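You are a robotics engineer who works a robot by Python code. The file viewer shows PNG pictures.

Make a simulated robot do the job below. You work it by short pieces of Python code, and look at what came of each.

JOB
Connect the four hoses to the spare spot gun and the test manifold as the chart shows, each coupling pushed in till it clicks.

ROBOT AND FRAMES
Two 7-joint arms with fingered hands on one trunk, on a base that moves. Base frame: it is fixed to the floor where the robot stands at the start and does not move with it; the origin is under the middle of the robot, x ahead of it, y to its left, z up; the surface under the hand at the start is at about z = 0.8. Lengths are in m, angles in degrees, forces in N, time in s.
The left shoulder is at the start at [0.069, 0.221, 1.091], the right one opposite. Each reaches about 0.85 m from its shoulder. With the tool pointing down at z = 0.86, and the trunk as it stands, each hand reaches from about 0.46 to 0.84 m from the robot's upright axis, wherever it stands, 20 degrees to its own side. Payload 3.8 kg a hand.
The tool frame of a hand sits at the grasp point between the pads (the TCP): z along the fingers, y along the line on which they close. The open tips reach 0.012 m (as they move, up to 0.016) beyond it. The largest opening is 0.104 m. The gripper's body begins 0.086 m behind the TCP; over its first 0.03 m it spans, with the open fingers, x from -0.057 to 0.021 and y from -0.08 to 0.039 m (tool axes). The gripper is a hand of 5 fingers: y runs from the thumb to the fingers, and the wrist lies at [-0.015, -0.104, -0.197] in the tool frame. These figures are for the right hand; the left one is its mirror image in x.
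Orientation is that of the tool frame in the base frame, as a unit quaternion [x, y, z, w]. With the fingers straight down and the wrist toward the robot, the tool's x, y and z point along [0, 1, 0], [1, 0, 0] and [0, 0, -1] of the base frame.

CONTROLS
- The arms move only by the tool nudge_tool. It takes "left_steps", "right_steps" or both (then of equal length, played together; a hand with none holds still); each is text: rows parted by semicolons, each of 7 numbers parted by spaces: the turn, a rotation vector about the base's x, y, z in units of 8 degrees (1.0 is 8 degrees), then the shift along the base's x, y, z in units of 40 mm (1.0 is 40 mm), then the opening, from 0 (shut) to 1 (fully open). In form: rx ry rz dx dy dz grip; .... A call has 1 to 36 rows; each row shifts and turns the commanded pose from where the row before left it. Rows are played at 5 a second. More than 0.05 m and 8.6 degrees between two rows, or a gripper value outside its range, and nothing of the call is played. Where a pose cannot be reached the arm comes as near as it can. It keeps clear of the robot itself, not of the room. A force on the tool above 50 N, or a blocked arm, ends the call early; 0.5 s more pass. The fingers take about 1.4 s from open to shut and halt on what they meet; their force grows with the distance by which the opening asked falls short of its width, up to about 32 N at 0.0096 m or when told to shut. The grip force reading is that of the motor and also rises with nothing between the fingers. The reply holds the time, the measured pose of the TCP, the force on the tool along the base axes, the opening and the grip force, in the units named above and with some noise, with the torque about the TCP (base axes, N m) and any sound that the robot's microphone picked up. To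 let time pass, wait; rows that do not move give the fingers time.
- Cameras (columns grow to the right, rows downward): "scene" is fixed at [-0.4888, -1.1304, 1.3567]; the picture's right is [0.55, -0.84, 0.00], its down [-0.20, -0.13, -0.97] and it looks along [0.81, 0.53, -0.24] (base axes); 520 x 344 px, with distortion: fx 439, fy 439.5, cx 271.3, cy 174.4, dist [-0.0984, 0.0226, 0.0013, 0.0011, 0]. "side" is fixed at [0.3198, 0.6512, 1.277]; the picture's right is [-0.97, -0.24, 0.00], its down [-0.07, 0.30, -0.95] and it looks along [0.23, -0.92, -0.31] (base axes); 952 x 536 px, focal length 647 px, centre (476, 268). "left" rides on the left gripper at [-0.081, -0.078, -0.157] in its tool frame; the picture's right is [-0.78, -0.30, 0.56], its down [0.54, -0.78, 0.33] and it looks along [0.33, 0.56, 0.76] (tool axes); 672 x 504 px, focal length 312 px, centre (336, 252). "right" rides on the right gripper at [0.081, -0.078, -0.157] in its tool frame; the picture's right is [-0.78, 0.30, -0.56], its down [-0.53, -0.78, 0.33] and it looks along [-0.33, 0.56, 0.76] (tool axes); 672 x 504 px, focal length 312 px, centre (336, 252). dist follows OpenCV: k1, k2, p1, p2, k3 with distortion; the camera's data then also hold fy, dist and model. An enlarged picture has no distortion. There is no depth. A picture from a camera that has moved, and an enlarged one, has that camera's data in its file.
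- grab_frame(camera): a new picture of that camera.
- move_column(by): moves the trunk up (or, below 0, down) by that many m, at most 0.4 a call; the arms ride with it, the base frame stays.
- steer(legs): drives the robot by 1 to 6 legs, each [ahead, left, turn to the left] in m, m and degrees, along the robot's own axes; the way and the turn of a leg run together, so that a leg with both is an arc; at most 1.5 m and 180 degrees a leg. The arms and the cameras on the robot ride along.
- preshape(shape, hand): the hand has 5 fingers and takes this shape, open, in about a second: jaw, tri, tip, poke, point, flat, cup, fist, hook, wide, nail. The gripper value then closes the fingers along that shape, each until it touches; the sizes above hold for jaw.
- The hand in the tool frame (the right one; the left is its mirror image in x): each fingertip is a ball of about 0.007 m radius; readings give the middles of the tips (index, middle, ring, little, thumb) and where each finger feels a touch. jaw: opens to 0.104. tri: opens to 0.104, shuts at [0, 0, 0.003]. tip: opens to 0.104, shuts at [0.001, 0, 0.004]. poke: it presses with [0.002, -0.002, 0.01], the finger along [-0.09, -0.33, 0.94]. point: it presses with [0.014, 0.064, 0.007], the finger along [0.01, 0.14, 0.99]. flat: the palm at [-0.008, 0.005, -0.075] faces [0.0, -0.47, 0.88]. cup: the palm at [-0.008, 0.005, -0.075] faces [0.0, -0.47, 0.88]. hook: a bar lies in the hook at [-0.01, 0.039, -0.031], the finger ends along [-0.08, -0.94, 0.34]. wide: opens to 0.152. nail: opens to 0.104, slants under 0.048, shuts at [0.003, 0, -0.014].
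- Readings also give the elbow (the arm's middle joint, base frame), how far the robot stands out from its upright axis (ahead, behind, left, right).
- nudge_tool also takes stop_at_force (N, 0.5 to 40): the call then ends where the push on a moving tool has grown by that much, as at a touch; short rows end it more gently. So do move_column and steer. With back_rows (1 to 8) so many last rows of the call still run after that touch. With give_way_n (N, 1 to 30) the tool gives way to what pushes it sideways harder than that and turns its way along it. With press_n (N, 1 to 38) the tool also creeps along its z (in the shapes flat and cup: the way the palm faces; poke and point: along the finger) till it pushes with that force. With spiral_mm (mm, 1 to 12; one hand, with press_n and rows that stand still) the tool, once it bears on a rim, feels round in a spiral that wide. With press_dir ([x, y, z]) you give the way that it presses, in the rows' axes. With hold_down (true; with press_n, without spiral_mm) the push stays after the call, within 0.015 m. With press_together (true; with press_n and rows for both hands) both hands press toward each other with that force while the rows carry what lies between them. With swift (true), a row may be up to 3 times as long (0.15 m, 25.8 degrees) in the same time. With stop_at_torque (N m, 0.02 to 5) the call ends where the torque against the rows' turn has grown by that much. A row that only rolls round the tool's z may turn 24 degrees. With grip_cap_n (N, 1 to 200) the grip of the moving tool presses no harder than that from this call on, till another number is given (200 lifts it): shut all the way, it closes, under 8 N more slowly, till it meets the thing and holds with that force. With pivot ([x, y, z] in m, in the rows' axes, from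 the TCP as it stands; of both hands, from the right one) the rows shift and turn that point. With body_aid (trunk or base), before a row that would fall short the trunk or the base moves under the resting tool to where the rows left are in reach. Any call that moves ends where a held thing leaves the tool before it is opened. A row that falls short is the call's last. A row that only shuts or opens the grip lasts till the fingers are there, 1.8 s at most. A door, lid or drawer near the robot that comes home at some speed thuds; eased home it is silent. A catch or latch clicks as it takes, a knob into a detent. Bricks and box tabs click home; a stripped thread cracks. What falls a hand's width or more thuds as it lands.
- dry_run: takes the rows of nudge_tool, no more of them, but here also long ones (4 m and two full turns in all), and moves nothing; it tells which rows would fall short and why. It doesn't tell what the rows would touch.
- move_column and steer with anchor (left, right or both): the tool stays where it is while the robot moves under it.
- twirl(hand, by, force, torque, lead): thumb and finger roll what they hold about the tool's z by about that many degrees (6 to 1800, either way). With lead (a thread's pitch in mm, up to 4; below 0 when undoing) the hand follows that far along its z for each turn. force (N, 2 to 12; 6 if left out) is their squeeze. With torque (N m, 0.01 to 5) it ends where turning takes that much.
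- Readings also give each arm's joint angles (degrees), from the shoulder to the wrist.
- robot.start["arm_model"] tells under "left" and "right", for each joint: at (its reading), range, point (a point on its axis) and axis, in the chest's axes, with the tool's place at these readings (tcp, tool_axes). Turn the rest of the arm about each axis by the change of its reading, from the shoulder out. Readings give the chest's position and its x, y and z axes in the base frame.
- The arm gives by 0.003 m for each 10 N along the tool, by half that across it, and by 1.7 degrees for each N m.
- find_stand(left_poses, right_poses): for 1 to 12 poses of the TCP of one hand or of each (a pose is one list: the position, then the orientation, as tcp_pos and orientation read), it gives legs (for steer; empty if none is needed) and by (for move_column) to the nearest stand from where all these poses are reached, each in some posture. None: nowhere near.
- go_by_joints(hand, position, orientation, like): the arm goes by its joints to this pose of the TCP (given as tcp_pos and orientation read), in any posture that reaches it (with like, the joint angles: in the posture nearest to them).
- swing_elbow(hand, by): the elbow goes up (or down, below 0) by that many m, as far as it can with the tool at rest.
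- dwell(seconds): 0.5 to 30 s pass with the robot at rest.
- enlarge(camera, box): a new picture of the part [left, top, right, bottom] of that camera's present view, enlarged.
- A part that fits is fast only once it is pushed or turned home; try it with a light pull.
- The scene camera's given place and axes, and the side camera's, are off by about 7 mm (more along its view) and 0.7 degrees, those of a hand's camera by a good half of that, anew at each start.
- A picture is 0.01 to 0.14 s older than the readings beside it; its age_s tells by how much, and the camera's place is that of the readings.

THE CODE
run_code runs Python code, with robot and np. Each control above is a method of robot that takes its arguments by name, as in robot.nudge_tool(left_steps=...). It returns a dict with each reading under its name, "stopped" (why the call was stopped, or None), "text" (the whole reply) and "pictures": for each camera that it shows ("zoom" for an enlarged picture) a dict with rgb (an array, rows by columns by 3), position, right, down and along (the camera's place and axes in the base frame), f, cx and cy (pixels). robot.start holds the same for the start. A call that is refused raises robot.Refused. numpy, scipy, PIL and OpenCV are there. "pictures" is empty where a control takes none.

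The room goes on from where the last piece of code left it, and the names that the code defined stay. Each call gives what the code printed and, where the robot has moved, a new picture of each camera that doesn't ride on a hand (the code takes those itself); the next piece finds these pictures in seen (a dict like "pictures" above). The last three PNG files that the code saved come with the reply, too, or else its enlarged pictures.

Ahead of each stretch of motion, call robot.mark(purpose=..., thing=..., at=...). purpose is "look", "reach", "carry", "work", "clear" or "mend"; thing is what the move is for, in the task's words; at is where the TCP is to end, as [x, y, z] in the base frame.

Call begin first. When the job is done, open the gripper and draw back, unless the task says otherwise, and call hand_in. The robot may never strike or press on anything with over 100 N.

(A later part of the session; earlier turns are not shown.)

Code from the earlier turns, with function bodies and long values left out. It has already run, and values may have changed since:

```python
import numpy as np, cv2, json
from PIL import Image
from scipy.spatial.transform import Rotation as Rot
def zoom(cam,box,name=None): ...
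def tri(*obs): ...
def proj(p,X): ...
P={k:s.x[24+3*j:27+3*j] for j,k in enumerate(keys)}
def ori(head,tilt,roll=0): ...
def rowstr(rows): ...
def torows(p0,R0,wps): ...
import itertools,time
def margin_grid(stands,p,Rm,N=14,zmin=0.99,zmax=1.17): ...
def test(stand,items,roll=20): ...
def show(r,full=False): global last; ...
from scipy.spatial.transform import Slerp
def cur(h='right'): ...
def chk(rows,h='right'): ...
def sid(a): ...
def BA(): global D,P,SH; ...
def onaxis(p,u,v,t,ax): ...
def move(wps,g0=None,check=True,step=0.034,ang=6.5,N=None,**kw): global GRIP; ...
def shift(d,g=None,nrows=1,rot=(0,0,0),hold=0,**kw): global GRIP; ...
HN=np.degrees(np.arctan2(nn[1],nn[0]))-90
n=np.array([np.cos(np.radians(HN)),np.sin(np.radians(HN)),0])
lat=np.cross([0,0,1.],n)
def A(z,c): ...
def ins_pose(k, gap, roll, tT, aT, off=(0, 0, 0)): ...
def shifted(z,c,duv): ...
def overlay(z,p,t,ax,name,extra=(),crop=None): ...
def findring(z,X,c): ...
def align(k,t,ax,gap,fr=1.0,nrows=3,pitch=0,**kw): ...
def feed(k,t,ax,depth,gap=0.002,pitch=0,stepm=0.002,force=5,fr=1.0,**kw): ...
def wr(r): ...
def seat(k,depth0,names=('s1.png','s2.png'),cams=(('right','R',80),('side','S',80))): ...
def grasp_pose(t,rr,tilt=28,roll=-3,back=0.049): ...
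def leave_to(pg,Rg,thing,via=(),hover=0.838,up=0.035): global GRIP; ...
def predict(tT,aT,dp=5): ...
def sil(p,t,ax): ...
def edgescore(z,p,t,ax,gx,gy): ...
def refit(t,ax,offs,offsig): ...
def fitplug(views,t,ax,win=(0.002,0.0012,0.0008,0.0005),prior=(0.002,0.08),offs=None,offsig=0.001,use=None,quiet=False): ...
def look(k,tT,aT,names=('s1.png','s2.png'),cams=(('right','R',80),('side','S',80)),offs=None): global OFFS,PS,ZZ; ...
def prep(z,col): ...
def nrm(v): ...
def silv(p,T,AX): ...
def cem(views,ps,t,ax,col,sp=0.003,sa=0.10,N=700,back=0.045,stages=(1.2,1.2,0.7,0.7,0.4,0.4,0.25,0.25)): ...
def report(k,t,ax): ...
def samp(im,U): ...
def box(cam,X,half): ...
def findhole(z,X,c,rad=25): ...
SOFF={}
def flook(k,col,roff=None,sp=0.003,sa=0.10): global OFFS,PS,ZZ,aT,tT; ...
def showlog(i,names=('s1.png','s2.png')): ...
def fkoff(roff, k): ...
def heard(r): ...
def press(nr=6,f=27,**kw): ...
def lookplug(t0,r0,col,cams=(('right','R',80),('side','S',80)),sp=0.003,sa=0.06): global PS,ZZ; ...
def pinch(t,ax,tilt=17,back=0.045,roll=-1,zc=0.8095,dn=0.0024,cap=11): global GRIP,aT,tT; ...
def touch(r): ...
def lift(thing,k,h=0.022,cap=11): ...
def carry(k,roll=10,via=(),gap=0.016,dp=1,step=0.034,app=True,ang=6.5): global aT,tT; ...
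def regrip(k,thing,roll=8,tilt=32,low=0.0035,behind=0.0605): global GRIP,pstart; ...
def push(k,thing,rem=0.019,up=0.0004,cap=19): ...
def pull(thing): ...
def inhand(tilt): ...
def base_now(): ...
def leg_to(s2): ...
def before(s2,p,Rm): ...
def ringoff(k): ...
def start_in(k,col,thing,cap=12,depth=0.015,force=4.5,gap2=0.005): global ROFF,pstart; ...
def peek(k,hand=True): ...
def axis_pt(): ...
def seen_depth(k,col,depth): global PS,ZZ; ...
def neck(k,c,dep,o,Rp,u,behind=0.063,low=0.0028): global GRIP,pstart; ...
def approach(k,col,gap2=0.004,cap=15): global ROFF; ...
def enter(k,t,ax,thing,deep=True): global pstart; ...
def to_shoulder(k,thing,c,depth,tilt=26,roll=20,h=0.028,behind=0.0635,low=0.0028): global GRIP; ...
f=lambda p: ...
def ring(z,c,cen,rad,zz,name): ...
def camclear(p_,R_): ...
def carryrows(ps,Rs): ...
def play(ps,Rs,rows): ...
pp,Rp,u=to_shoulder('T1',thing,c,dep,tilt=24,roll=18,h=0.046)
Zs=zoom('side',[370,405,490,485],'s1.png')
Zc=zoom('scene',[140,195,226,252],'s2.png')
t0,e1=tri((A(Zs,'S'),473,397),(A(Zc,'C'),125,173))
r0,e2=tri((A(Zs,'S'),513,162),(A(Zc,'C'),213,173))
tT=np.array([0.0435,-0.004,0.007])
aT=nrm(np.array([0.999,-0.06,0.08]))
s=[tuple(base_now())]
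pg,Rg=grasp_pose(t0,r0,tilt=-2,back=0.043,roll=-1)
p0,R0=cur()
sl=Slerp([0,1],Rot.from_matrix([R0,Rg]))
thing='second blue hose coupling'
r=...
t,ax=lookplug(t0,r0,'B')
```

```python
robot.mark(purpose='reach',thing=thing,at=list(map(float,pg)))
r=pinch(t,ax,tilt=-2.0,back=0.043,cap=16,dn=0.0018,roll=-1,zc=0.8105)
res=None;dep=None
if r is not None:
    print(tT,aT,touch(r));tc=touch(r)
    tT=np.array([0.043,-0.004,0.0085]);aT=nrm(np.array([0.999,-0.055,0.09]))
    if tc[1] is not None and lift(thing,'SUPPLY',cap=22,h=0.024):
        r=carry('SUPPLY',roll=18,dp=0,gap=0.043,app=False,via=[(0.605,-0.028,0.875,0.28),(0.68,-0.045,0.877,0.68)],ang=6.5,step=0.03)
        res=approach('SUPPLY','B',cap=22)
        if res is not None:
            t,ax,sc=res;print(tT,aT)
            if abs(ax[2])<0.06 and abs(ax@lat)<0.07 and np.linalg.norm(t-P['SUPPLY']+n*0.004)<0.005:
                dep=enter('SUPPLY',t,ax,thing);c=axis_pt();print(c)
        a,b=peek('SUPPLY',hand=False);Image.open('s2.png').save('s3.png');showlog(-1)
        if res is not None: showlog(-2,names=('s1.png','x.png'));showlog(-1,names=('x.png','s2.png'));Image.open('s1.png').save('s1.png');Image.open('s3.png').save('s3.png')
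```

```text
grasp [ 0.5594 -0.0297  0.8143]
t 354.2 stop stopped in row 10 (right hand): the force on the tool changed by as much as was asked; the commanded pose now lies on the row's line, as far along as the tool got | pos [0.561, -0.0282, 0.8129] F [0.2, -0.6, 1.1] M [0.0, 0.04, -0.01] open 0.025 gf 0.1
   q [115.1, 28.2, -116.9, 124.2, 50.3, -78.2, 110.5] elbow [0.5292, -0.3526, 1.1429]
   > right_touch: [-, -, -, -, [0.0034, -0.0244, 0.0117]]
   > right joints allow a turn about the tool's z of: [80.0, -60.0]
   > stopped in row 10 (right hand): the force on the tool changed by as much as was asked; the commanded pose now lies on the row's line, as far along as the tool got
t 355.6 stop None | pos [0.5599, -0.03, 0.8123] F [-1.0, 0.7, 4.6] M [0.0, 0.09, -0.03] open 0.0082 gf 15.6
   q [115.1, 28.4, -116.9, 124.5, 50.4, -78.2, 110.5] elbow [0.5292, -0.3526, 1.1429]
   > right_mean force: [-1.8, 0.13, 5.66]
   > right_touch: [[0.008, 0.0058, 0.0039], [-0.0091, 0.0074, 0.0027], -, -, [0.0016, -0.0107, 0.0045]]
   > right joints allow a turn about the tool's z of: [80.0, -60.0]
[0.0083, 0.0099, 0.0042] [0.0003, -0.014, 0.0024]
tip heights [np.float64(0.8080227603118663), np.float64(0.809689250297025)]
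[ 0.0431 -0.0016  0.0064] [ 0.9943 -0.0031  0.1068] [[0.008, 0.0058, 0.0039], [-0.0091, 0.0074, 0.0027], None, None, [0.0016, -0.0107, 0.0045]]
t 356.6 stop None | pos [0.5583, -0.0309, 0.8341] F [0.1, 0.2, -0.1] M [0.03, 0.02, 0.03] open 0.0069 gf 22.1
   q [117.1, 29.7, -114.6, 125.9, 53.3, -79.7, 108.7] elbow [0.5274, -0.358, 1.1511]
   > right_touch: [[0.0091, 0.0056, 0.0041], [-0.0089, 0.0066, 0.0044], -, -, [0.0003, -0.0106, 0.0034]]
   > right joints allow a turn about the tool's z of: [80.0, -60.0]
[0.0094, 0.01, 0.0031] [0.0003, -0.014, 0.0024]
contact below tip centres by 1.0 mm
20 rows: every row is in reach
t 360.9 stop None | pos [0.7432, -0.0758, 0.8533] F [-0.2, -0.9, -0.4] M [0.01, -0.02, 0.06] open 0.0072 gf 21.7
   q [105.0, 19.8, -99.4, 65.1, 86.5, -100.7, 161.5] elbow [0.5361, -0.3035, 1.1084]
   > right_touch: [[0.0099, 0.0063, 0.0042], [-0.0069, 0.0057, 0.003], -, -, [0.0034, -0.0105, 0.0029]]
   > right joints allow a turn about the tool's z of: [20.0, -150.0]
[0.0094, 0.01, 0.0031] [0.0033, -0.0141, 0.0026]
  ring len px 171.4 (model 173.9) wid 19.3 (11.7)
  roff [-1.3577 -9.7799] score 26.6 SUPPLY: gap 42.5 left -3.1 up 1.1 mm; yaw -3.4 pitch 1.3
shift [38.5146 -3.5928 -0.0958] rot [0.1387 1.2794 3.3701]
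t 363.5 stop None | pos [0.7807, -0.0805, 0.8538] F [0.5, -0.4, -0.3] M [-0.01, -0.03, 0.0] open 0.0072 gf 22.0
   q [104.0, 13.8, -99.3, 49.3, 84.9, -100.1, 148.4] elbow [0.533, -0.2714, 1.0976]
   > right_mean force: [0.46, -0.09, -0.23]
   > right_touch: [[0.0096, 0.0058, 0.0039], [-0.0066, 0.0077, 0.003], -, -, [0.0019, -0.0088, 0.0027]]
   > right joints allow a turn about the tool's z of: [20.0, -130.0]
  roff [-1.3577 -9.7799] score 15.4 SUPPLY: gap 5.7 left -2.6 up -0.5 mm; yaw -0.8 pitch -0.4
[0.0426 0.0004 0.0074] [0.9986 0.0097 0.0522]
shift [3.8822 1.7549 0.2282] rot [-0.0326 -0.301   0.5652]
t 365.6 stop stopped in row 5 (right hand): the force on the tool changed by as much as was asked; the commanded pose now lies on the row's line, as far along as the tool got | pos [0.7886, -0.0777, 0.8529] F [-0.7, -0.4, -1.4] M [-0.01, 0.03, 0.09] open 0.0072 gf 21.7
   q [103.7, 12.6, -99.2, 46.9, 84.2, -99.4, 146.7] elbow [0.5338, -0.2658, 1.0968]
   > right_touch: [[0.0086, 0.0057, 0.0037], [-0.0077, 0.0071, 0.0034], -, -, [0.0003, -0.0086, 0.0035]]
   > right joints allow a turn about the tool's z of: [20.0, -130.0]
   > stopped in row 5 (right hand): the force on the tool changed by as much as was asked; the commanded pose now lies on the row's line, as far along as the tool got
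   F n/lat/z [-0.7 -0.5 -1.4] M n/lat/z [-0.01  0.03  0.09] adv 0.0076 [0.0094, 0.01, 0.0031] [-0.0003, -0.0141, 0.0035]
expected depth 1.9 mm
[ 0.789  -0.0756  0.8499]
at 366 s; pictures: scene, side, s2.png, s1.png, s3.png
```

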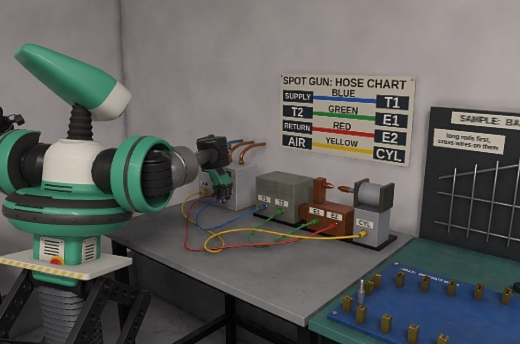

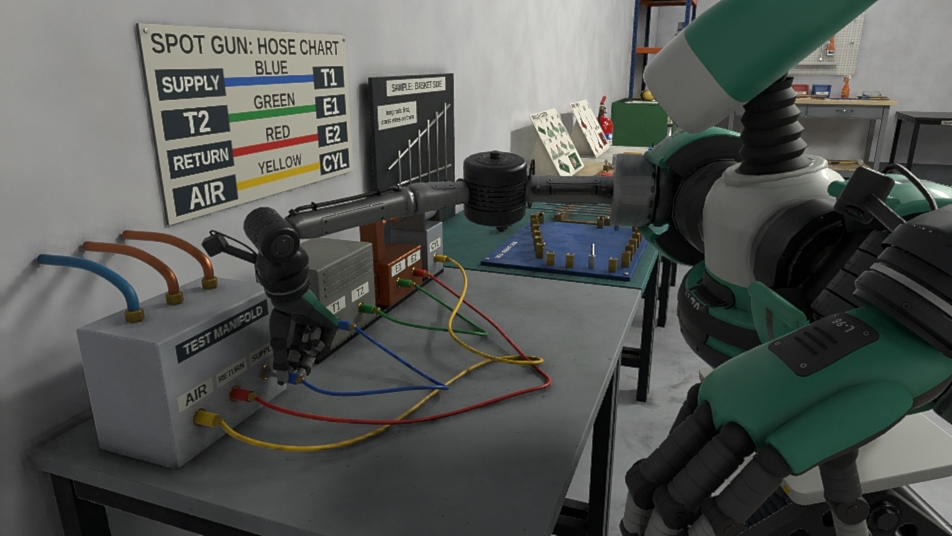

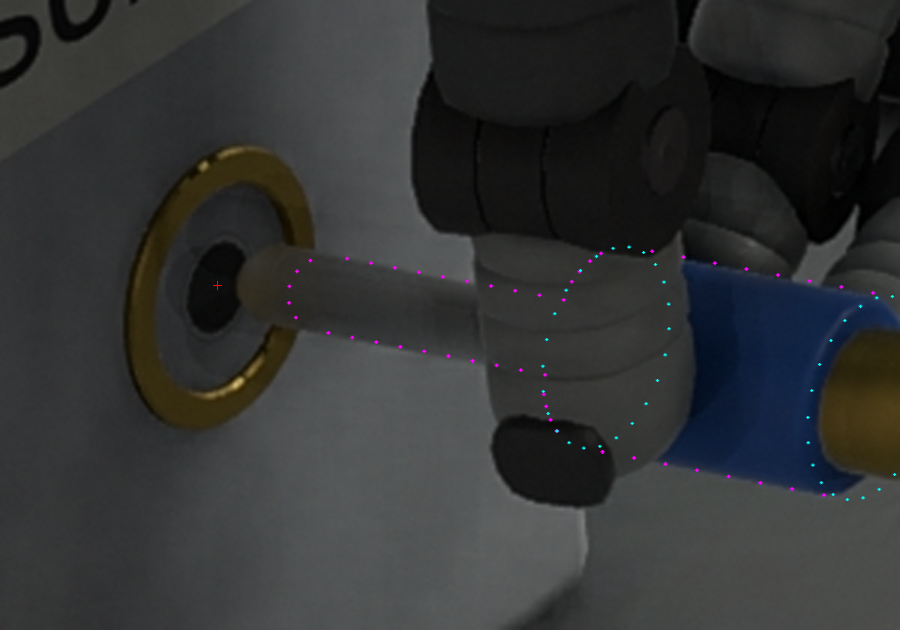

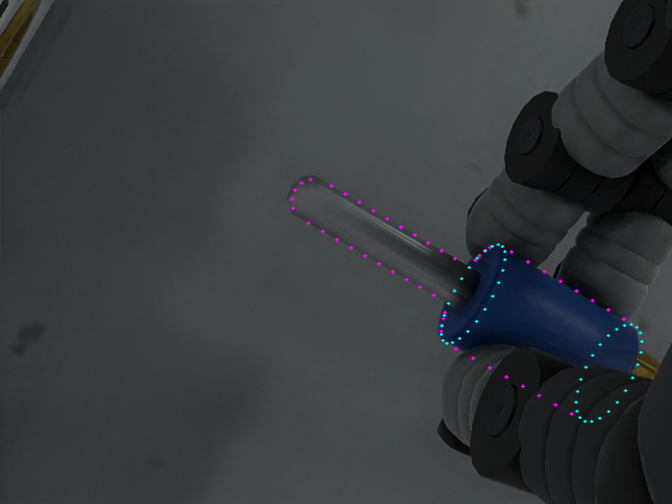

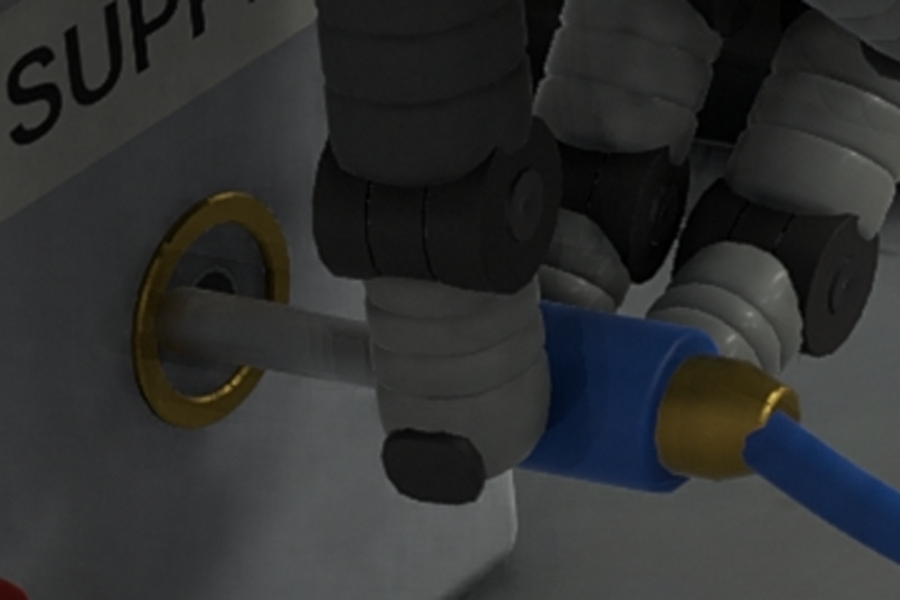

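```python
k='SUPPLY'
X=P[k]-n*0.025
Zs=zoom('side',box('side',X,80));ps=shifted(Zs,'S',SOFF[k]);Zr=zoom('right',box('right',X,80),'s2.png')
u0=proj(ps,P[k]);S=5;x0,y0=int(u0[0])-50,int(u0[1])-55
im=cv2.resize(Zs['rgb'][y0:y0+140,x0:x0+290],None,fx=4,fy=4,interpolation=cv2.INTER_CUBIC)
im=(255*np.clip(im/110.,0,1)**0.8).astype(np.uint8)
for l_ in (0,0.003,0.006,0.009):
    q=(proj(ps,P[k]+lat*l_)-[x0,y0])*4;cv2.circle(im,tuple(q.astype(int)),2,(255,0,0),-1);print(l_,q)
print((proj(ps,P[k]+[0,0,0.001])-proj(ps,P[k]))*4,(proj(ps,P[k]+n*0.001)-proj(ps,P[k]))*4,x0,y0)
Image.fromarray(im).save('s1.png')
Zc=zoom('scene',box('scene',X,43),'s3.png')
```

```text
0 [202.7292 221.4484]
0.003 [170.7418 242.9937]
0.006 [138.5688 264.6639]
0.009 [106.2087 286.4601]
[ -1.7087 -14.9886] [-13.7293  -2.6256] 340 198
at 369 s; pictures: s2.png, s1.png, s3.png
```

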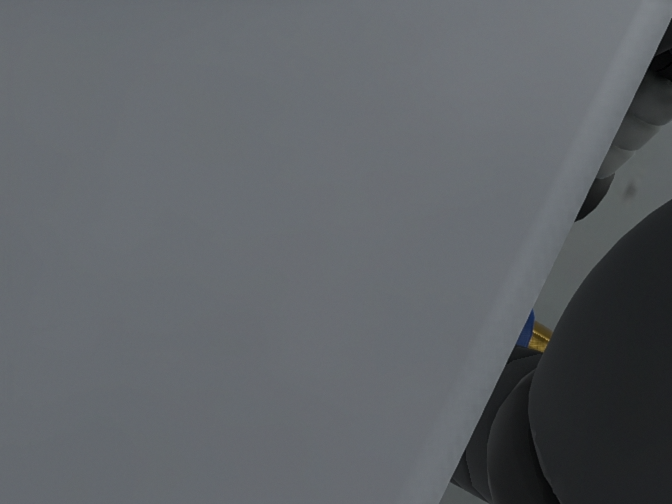

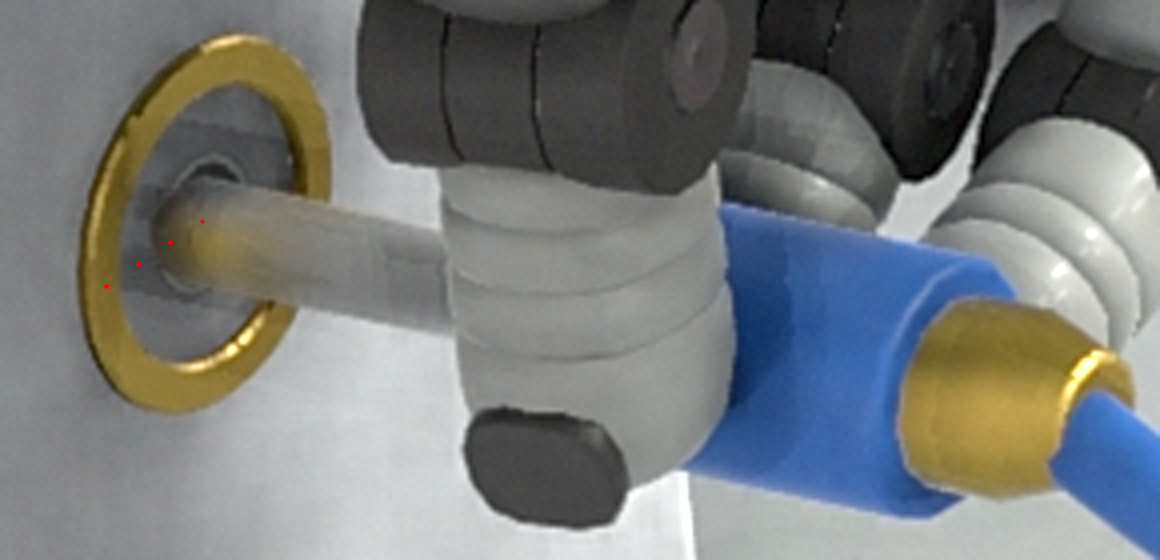

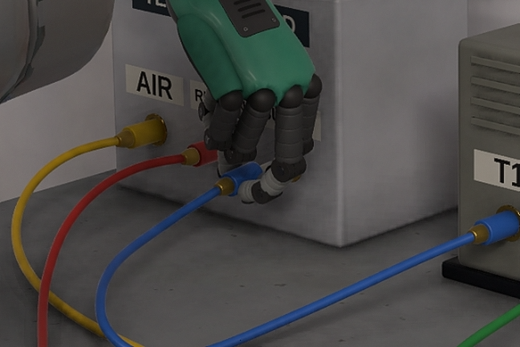

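```python
tt=P[k]+lat*0.0024+[0,0,0.0004]
print('rear face if aligned',(proj(ps,tt-n*0.055)-[x0,y0])*4)
robot.mark(purpose='mend',thing='ease the blue coupling pin into SUPPLY',at=list(map(float,cur()[0]+n*0.015-lat*0.0024)))
pstart=cur()[0]
rows=[[0,0,0]+list((-n*0.0006-lat*0.0014)/0.04)+[0],[0,0,0]+list((-lat*0.0012+[0,0,-0.0003])/0.04)+[0]]+[[0,0,0]+list(n*0.002/0.04)+[0]]*7+[[0]*7]*2
r=robot.nudge_tool(right_steps=rowstr(rows),stop_at_force=4.5);show(r);wr(r)
dep=(cur()[0]-pstart)@n;print('depth',dep)
if dep>0.007:
    r=shift(n*(0.0205-dep),nrows=4,hold=1,stop_at_force=12);wr(r);dep=(cur()[0]-pstart)@n-0.0012;c=axis_pt();print(dep,c)
a,b=peek('SUPPLY',hand=False)
```

```text
rear face if aligned [948.5522 380.6523]
t 371.0 stop stopped in row 5 (right hand): the force on the tool changed by as much as was asked; the commanded pose now lies on the row's line, as far along as the tool got | pos [0.7883, -0.081, 0.8536] F [-2.5, -0.6, -0.2] M [-0.03, -0.03, 0.09] open 0.0074 gf 21.7
   q [103.6, 13.0, -99.0, 47.1, 84.0, -99.5, 146.5] elbow [0.5359, -0.2673, 1.0954]
   > right_touch: [[0.0075, 0.0062, 0.0044], [-0.0091, 0.0064, 0.0038], -, -, [-0.0007, -0.0091, 0.0028]]
   > right joints allow a turn about the tool's z of: [20.0, -130.0]
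   > stopped in row 5 (right hand): the force on the tool changed by as much as was asked; the commanded pose now lies on the row's line, as far along as the tool got
   F n/lat/z [-2.4 -0.9 -0.2] M n/lat/z [-0.03 -0.03  0.09] adv 0.0001 [0.009, 0.0104, 0.0038] [-0.0003, -0.0141, 0.0025]
depth 5.7378989468995086e-05
at 371 s; pictures: scene, side, s2.png
```

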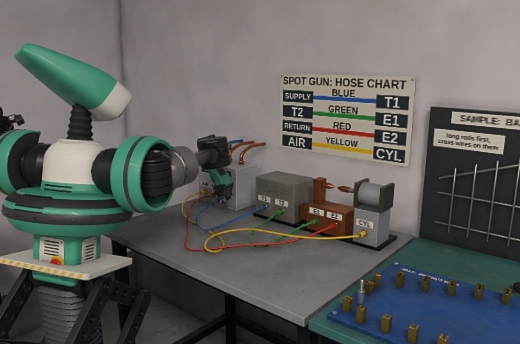

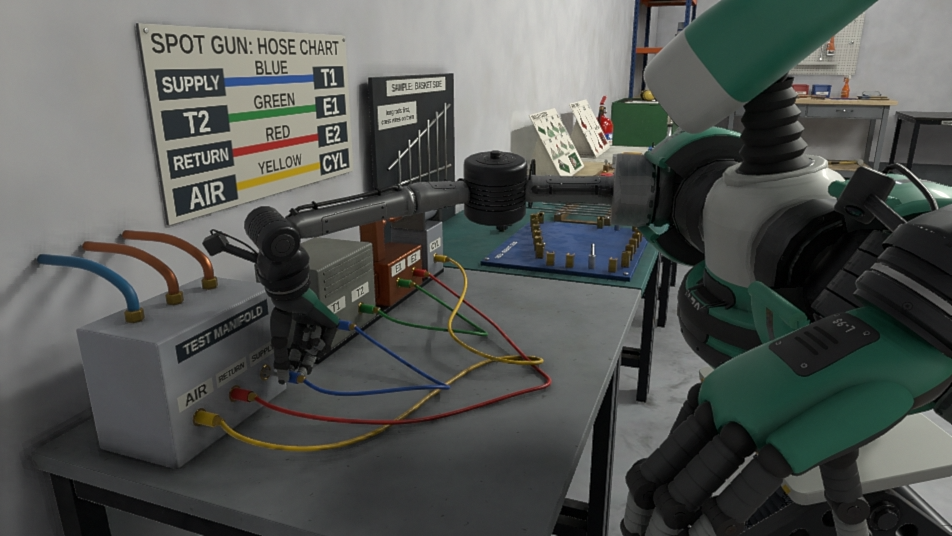

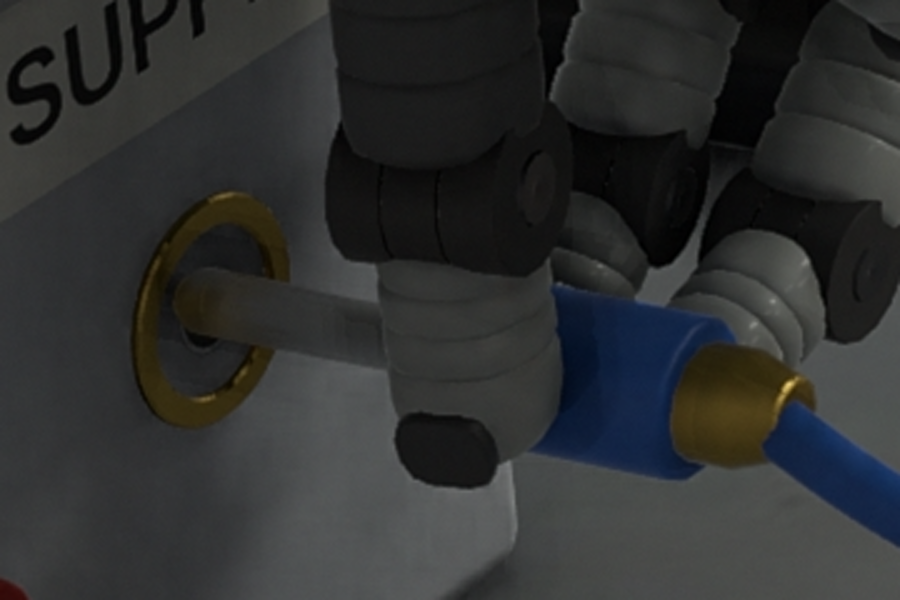

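```python
def tipview():
    Zs=zoom('side',box('side',P[k]-n*0.025,80));ps=shifted(Zs,'S',SOFF[k])
    u0=proj(ps,P[k]);x0,y0=int(u0[0])-50,int(u0[1])-55
    im=cv2.resize(Zs['rgb'][y0:y0+140,x0:x0+290],None,fx=4,fy=4,interpolation=cv2.INTER_CUBIC)
    im=(255*np.clip(im/110.,0,1)**0.8).astype(np.uint8)
    q=(u0-[x0,y0])*4;cv2.circle(im,tuple(q.astype(int)),2,(255,0,0),-1)
    Image.fromarray(im).save('s1.png')
    im2=cv2.resize(im[80:380,60:460],None,fx=2.5,fy=2.5,interpolation=cv2.INTER_CUBIC);Image.fromarray(im2).save('s2.png')
tipview()
print(cur()[0],(cur()[0]-P[k])@lat,(cur()[0]-P[k])@n)
```

```text
[ 0.7883 -0.081   0.8536] -0.004283634769552906 -0.04017962660468485
at 371 s; pictures: s1.png, s2.png
```

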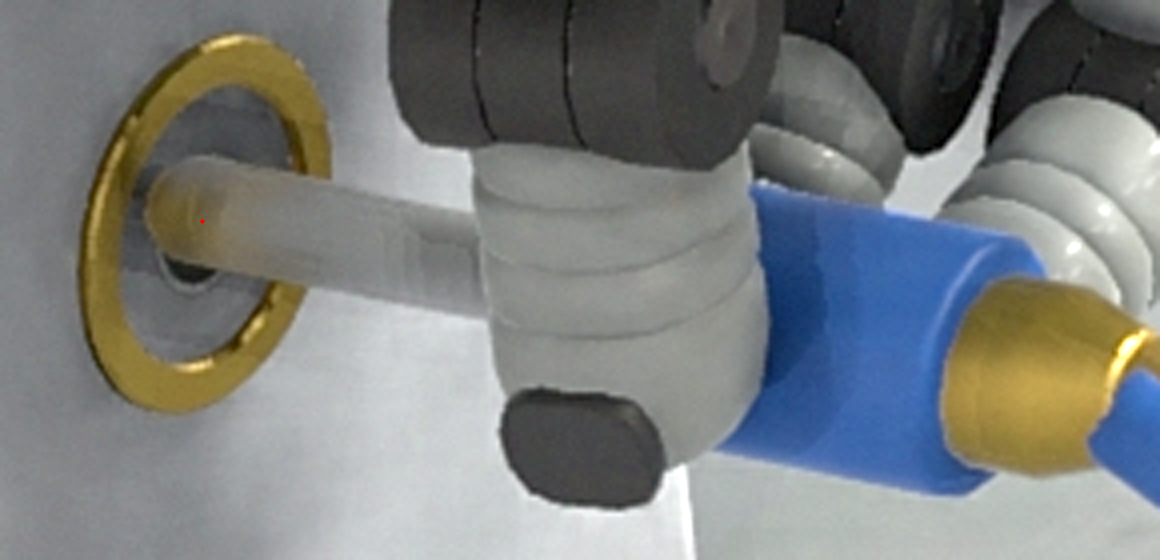

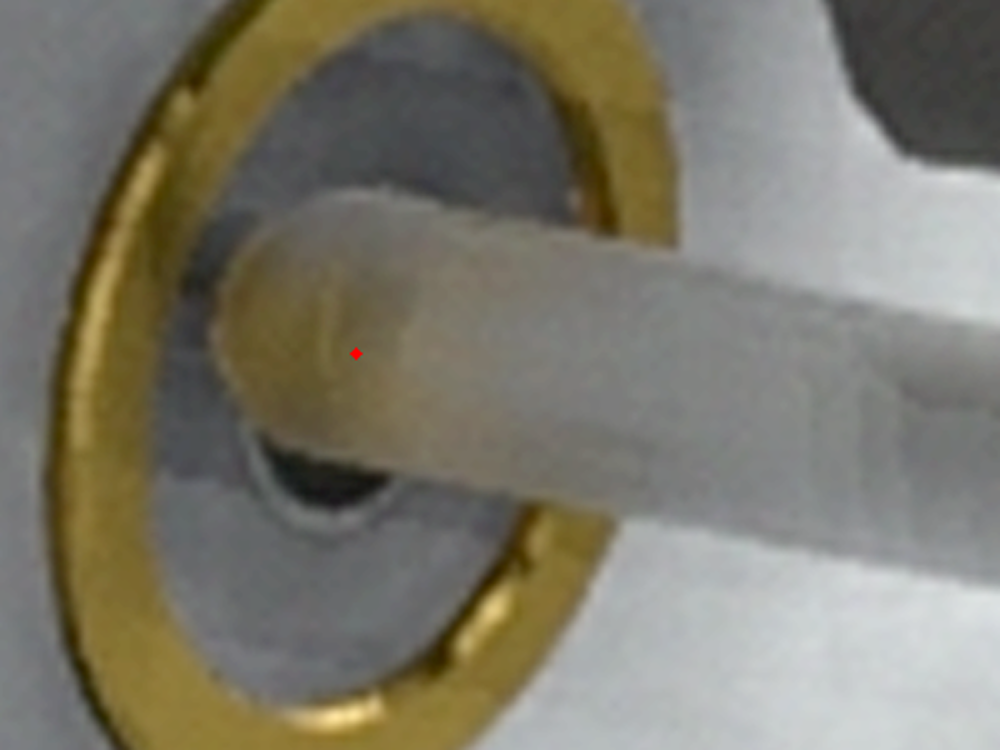

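```python
pc=cur()[0]
r=shift(-n*0.0022+[0,0,-0.001],hold=1);wr(r);time.sleep(0.3)
tipview();print((cur()[0]-pc)@n,(cur()[0]-pc)@lat,(cur()[0]-pc)[2])
```

```text
t 371.8 stop None | pos [0.7874, -0.0813, 0.853] F [0.3, -0.4, 0.0] M [-0.06, 0.0, 0.04] open 0.0074 gf 22.2
   q [103.6, 13.5, -98.9, 48.2, 83.9, -99.5, 147.1] elbow [0.5315, -0.2709, 1.0948]
   > right_touch: [[0.0079, 0.0072, 0.0045], [-0.0095, 0.0073, 0.0046], -, -, [0.0011, -0.0093, 0.0029]]
   > right joints allow a turn about the tool's z of: [20.0, -130.0]
   F n/lat/z [ 0.3 -0.4  0. ] M n/lat/z [-0.06 -0.01  0.04] adv -0.0008 [0.009, 0.0104, 0.0038] [0.0001, -0.0135, 0.0039]
-0.0008624283719295225 -0.0003952433469282075 -0.0006000000000000449
at 372 s; pictures: scene, side, s1.png, s2.png
```

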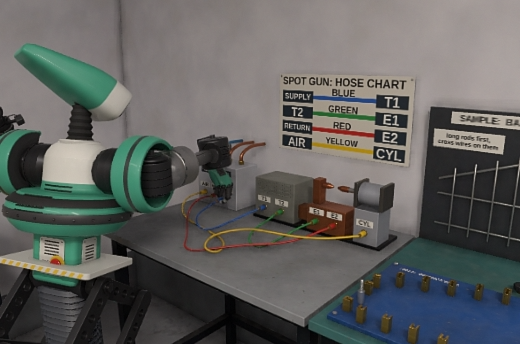

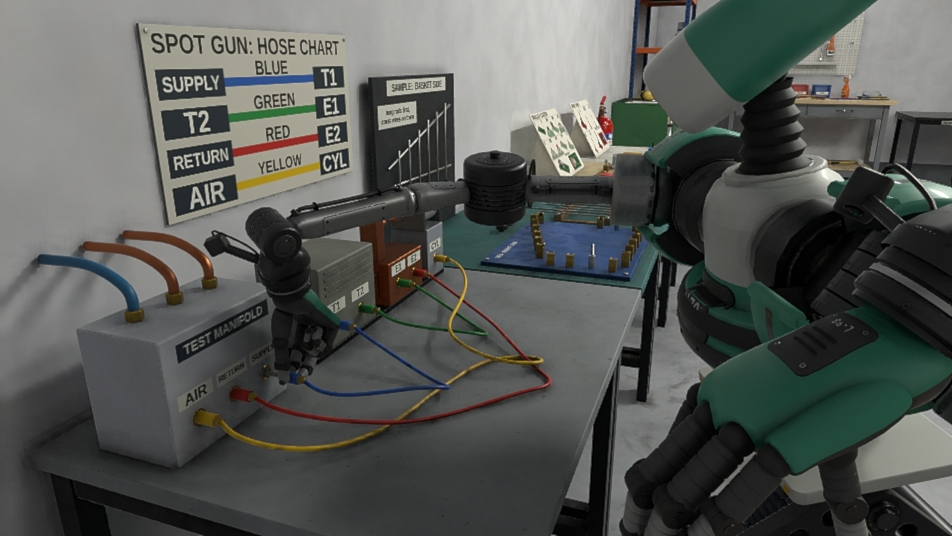

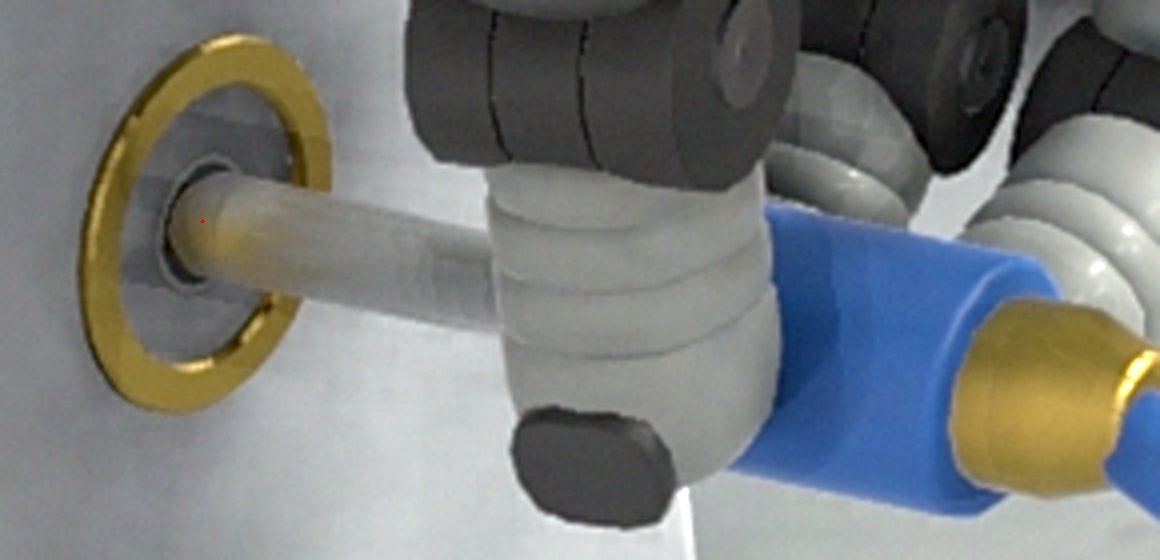

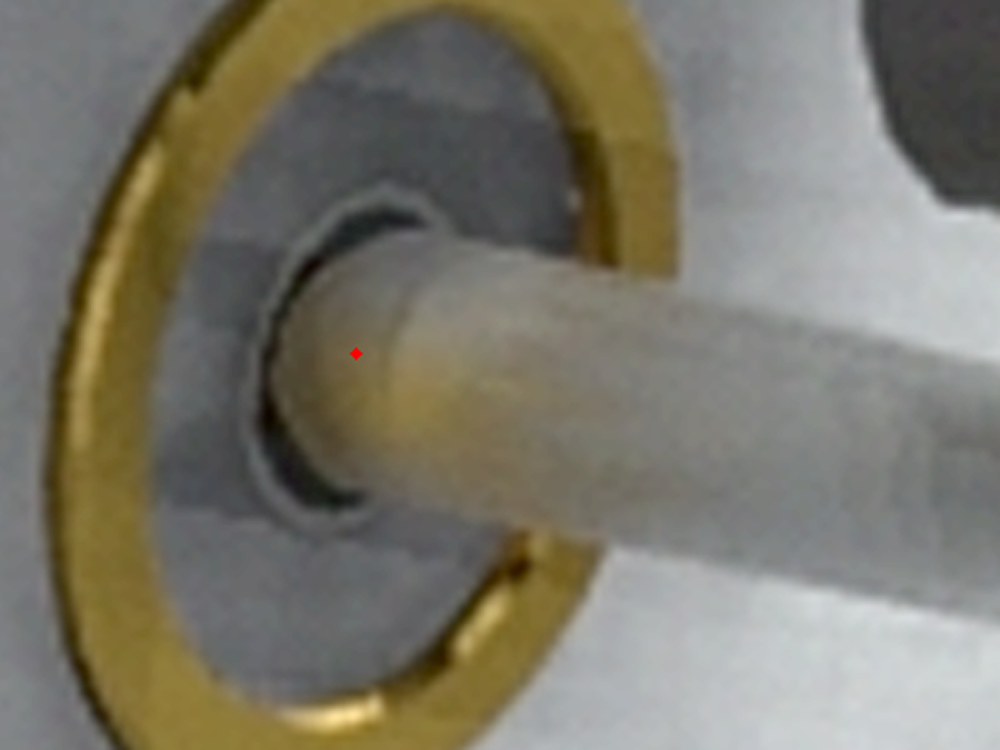

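```python
r=shift(np.array([0,0,-0.0007]),rot=(0,0,-3.4),hold=1);wr(r);time.sleep(0.3)
tipview();print((cur()[0]-pc)@n,(cur()[0]-pc)@lat,(cur()[0]-pc)[2])
```

```text
t 375.3 stop None | pos [0.7864, -0.0807, 0.8518] F [0.8, 0.1, 0.2] M [-0.01, 0.0, 0.05] open 0.0074 gf 22.1
   q [103.3, 12.8, -98.5, 46.8, 84.2, -100.2, 149.8] elbow [0.536, -0.2682, 1.0985]
   > right_touch: [[0.0079, 0.0063, 0.0047], [-0.0078, 0.0067, 0.0033], -, -, [0.0017, -0.0087, 0.0027]]
   > right joints allow a turn about the tool's z of: [20.0, -130.0]
   F n/lat/z [0.8 0.2 0.2] M n/lat/z [-0.01 -0.    0.05] adv -0.0019 [0.009, 0.0104, 0.0038] [-0.0002, -0.0136, 0.0031]
-0.0019212648599394625 9.349512266343595e-05 -0.0018000000000000238
at 376 s; pictures: scene, side, s1.png, s2.png
```

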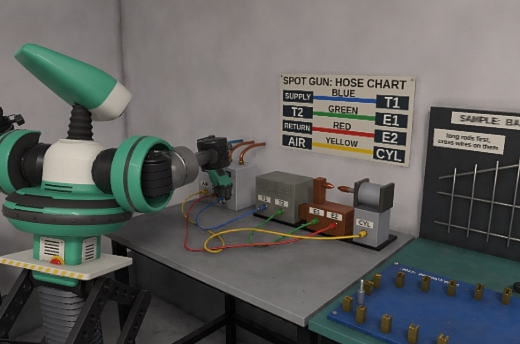

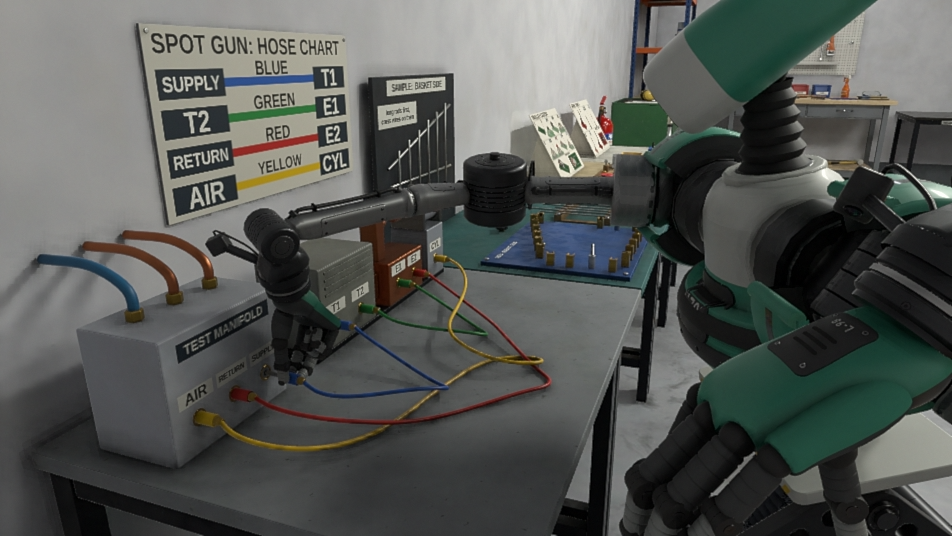

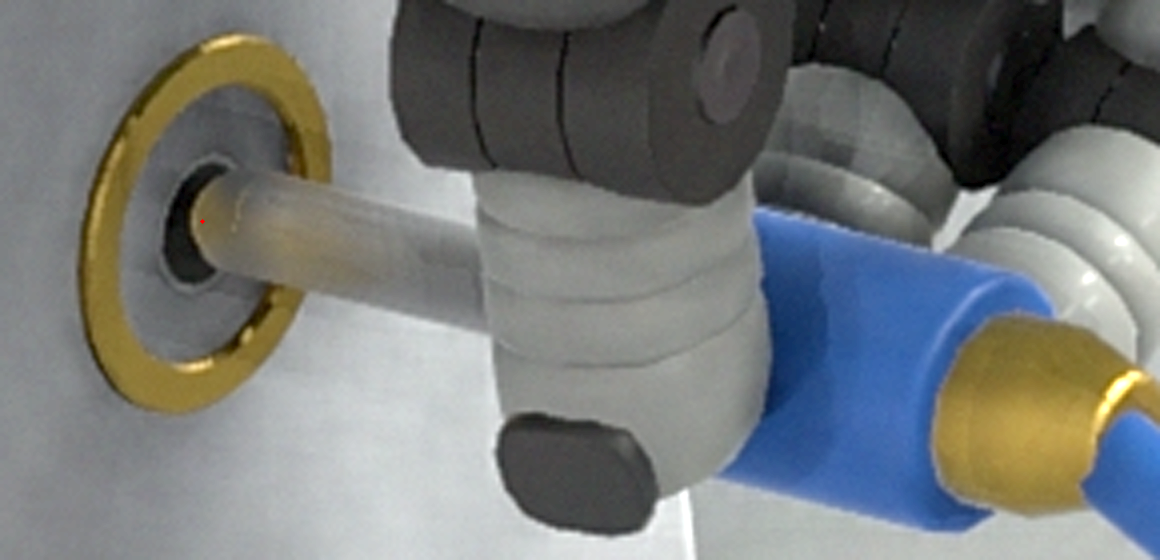

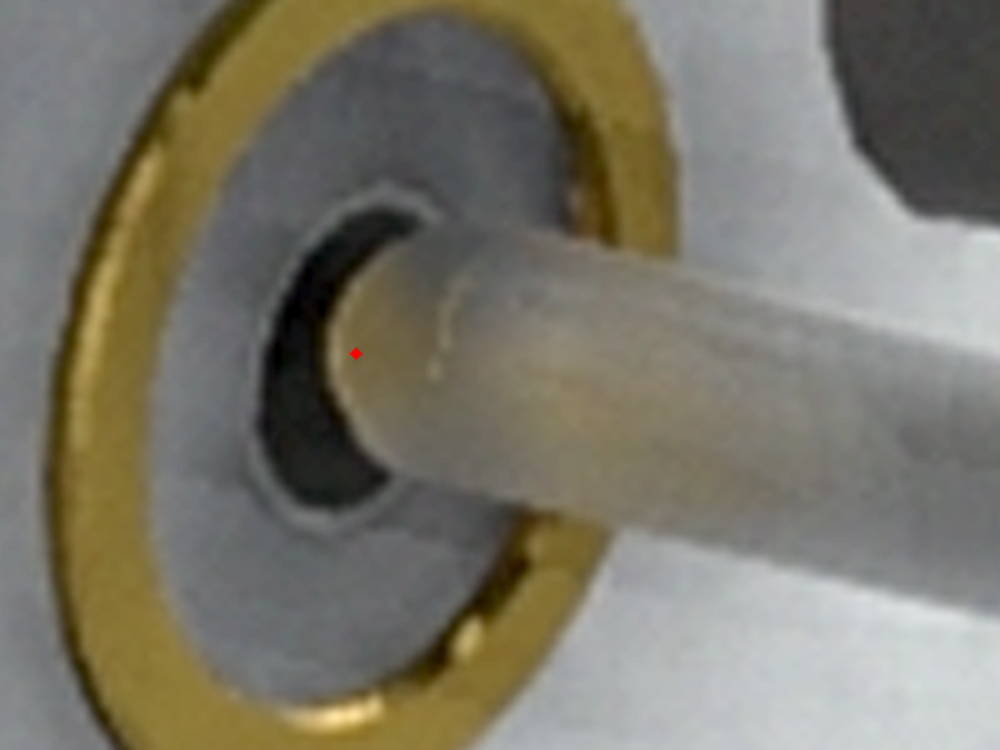

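```python
robot.mark(purpose='work',thing='push second blue hose coupling into SUPPLY',at=list(map(float,cur()[0]+n*0.02)))
pstart=cur()[0]
rows=[[0,0,0]+list((-lat*0.0006+[0,0,-0.0007])/0.04)+[0]]+[[0,0,0]+list(n*0.002/0.04)+[0]]*8+[[0]*7]*2
r=robot.nudge_tool(right_steps=rowstr(rows),stop_at_force=4.5);show(r);wr(r)
dep=(cur()[0]-pstart)@n-0.0012;print('depth',dep)
if dep>0.007:
    r=shift(n*(0.0205-dep),nrows=4,hold=1,stop_at_force=12);wr(r);dep=(cur()[0]-pstart)@n-0.0024;c=axis_pt();print(dep,c)
tipview()
```

```text
t 378.2 stop stopped in row 9 (right hand): the force on the tool changed by as much as was asked; the commanded pose now lies on the row's line, as far along as the tool got | pos [0.7966, -0.0818, 0.8509] F [-1.7, 0.5, 1.3] M [0.01, -0.01, 0.06] open 0.0076 gf 22.4
   q [102.7, 10.2, -98.3, 40.7, 83.5, -99.8, 146.2] elbow [0.5298, -0.2531, 1.0918]
   > right_touch: [[0.0081, 0.0069, 0.0041], [-0.0091, 0.0069, 0.0026], -, -, [0.0001, -0.0087, 0.0034]]
   > right joints allow a turn about the tool's z of: [10.0, -130.0]
   > stopped in row 9 (right hand): the force on the tool changed by as much as was asked; the commanded pose now lies on the row's line, as far along as the tool got
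   F n/lat/z [-1.7  0.3  1.3] M n/lat/z [ 0.01 -0.01  0.06] adv 0.0103 [0.0076, 0.0097, 0.0044] [0.0011, -0.0141, 0.0031]
depth 0.009059140718483788
t 379.4 stop None | pos [0.8054, -0.0831, 0.8518] F [-9.4, 1.5, 1.9] M [0.0, 0.03, 0.05] open 0.0077 gf 21.8
   q [102.1, 6.9, -98.3, 33.3, 83.0, -99.5, 142.0] elbow [0.5249, -0.2378, 1.0927]
   > right_touch: [[0.0077, 0.0053, 0.0034], [-0.0101, 0.0068, 0.0035], -, -, [-0.0005, -0.0095, 0.0031]]
   > right joints allow a turn about the tool's z of: [0.0, -130.0]
   F n/lat/z [-9.5  0.5  1.9] M n/lat/z [-0.    0.03  0.05] adv 0.0191 [0.0076, 0.0097, 0.0044] [-0.0013, -0.0144, 0.0036]
0.016747988265623483 [ 0.806  -0.0805  0.8492]
at 379 s; pictures: scene, side, s1.png, s2.png
```

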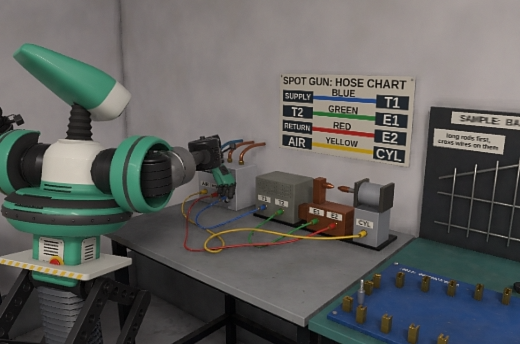

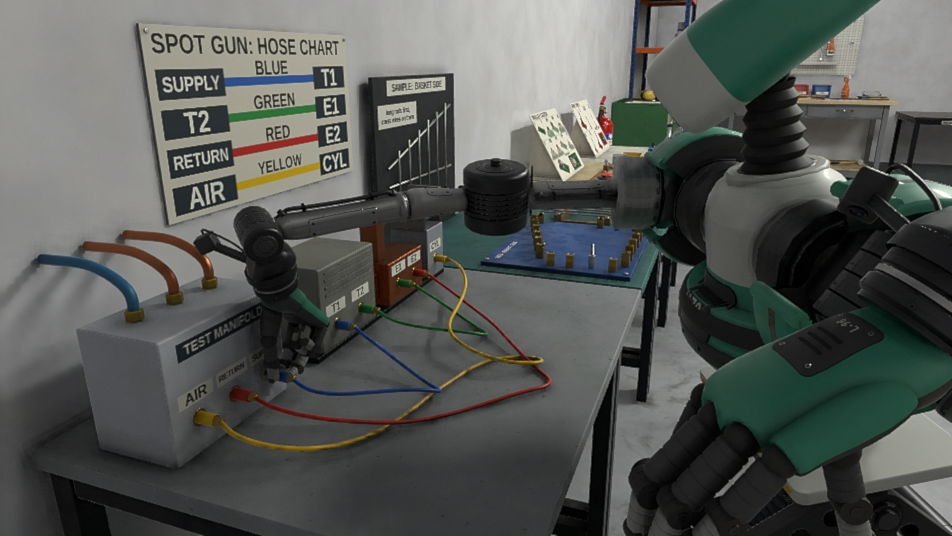

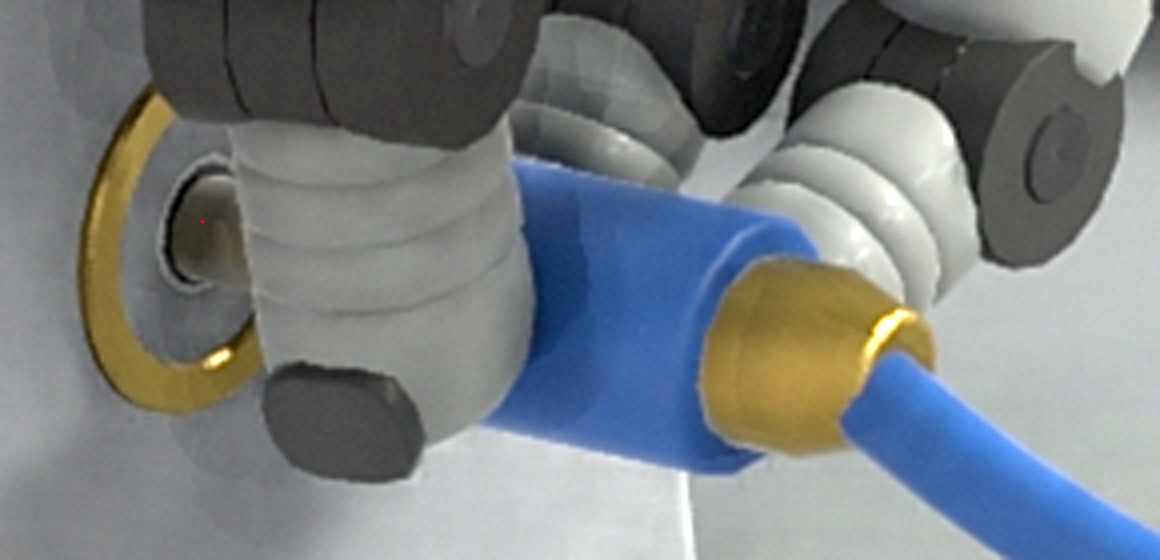

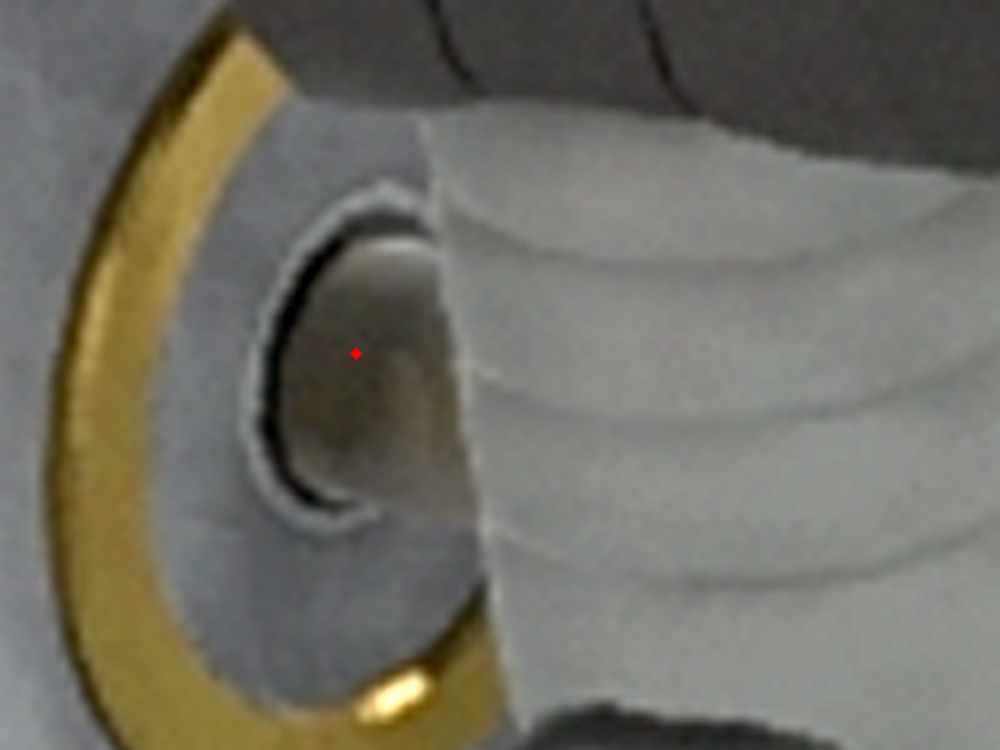

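```python
pp,Rp,u=to_shoulder('SUPPLY',thing,c,dep,tilt=22,roll=20,h=0.042)
dep,o=seen_depth('SUPPLY','B',dep);showlog(-1);print(dep,o,c,(c-P['SUPPLY'])@lat)
```

```text
9 rows: every row is in reach
t 382.2 stop None | pos [0.8039, -0.0816, 0.8514] F [-0.2, -0.4, -0.4] M [-0.03, -0.02, -0.04] open 0.019 gf 0.1
   q [102.3, 7.8, -98.0, 35.3, 83.0, -99.7, 143.1] elbow [0.5276, -0.2451, 1.0884]
   > right_mean force: [-0.24, -0.3, 0.33]
   > right joints allow a turn about the tool's z of: [10.0, -130.0]
t 383.7 stop None | pos [0.7824, -0.0897, 0.8869] F [-0.1, -0.1, 0.5] M [-0.02, -0.03, -0.02] open 0.0199 gf 0.1
   q [107.2, 24.7, -98.6, 74.6, 73.6, -97.1, 172.1] elbow [0.5342, -0.3292, 1.1172]
   > right joints allow a turn about the tool's z of: [0.0, -360.0]
t 384.6 stop None | pos [0.7826, -0.0895, 0.8868] F [0.6, -0.6, -0.3] M [0.0, -0.05, 0.0] open 0.0983 gf 0.1
   q [107.2, 24.6, -98.6, 74.3, 73.7, -97.1, 171.9] elbow [0.5356, -0.326, 1.1161]
t 386.7 stop None | pos [0.7826, -0.0895, 0.8868] F [-0.1, 0.1, 0.2] M [-0.03, 0.03, -0.02] open 0.0166 gf 0.1
   q [107.2, 24.6, -98.6, 74.3, 73.7, -97.1, 171.9] elbow [0.5356, -0.326, 1.1161]
   > right_mean force: [0.03, 0.02, -0.18]
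   > right joints allow a turn about the tool's z of: [0.0, -360.0]
  ring len px 130.1 (model 132.5) wid 18.8 (14.4)
SUPPLY: gap -16.5 left 0.1 up 0.0 mm; yaw 1.1 pitch 1.6
  score 32.3 fk offset [ 1.4262 -1.5843]
0.016456037197819046 [ 0.0014 -0.0016] [ 0.806  -0.0805  0.8492] -0.001903963824439516
at 387 s; pictures: scene, side, s1.png, s2.png
```

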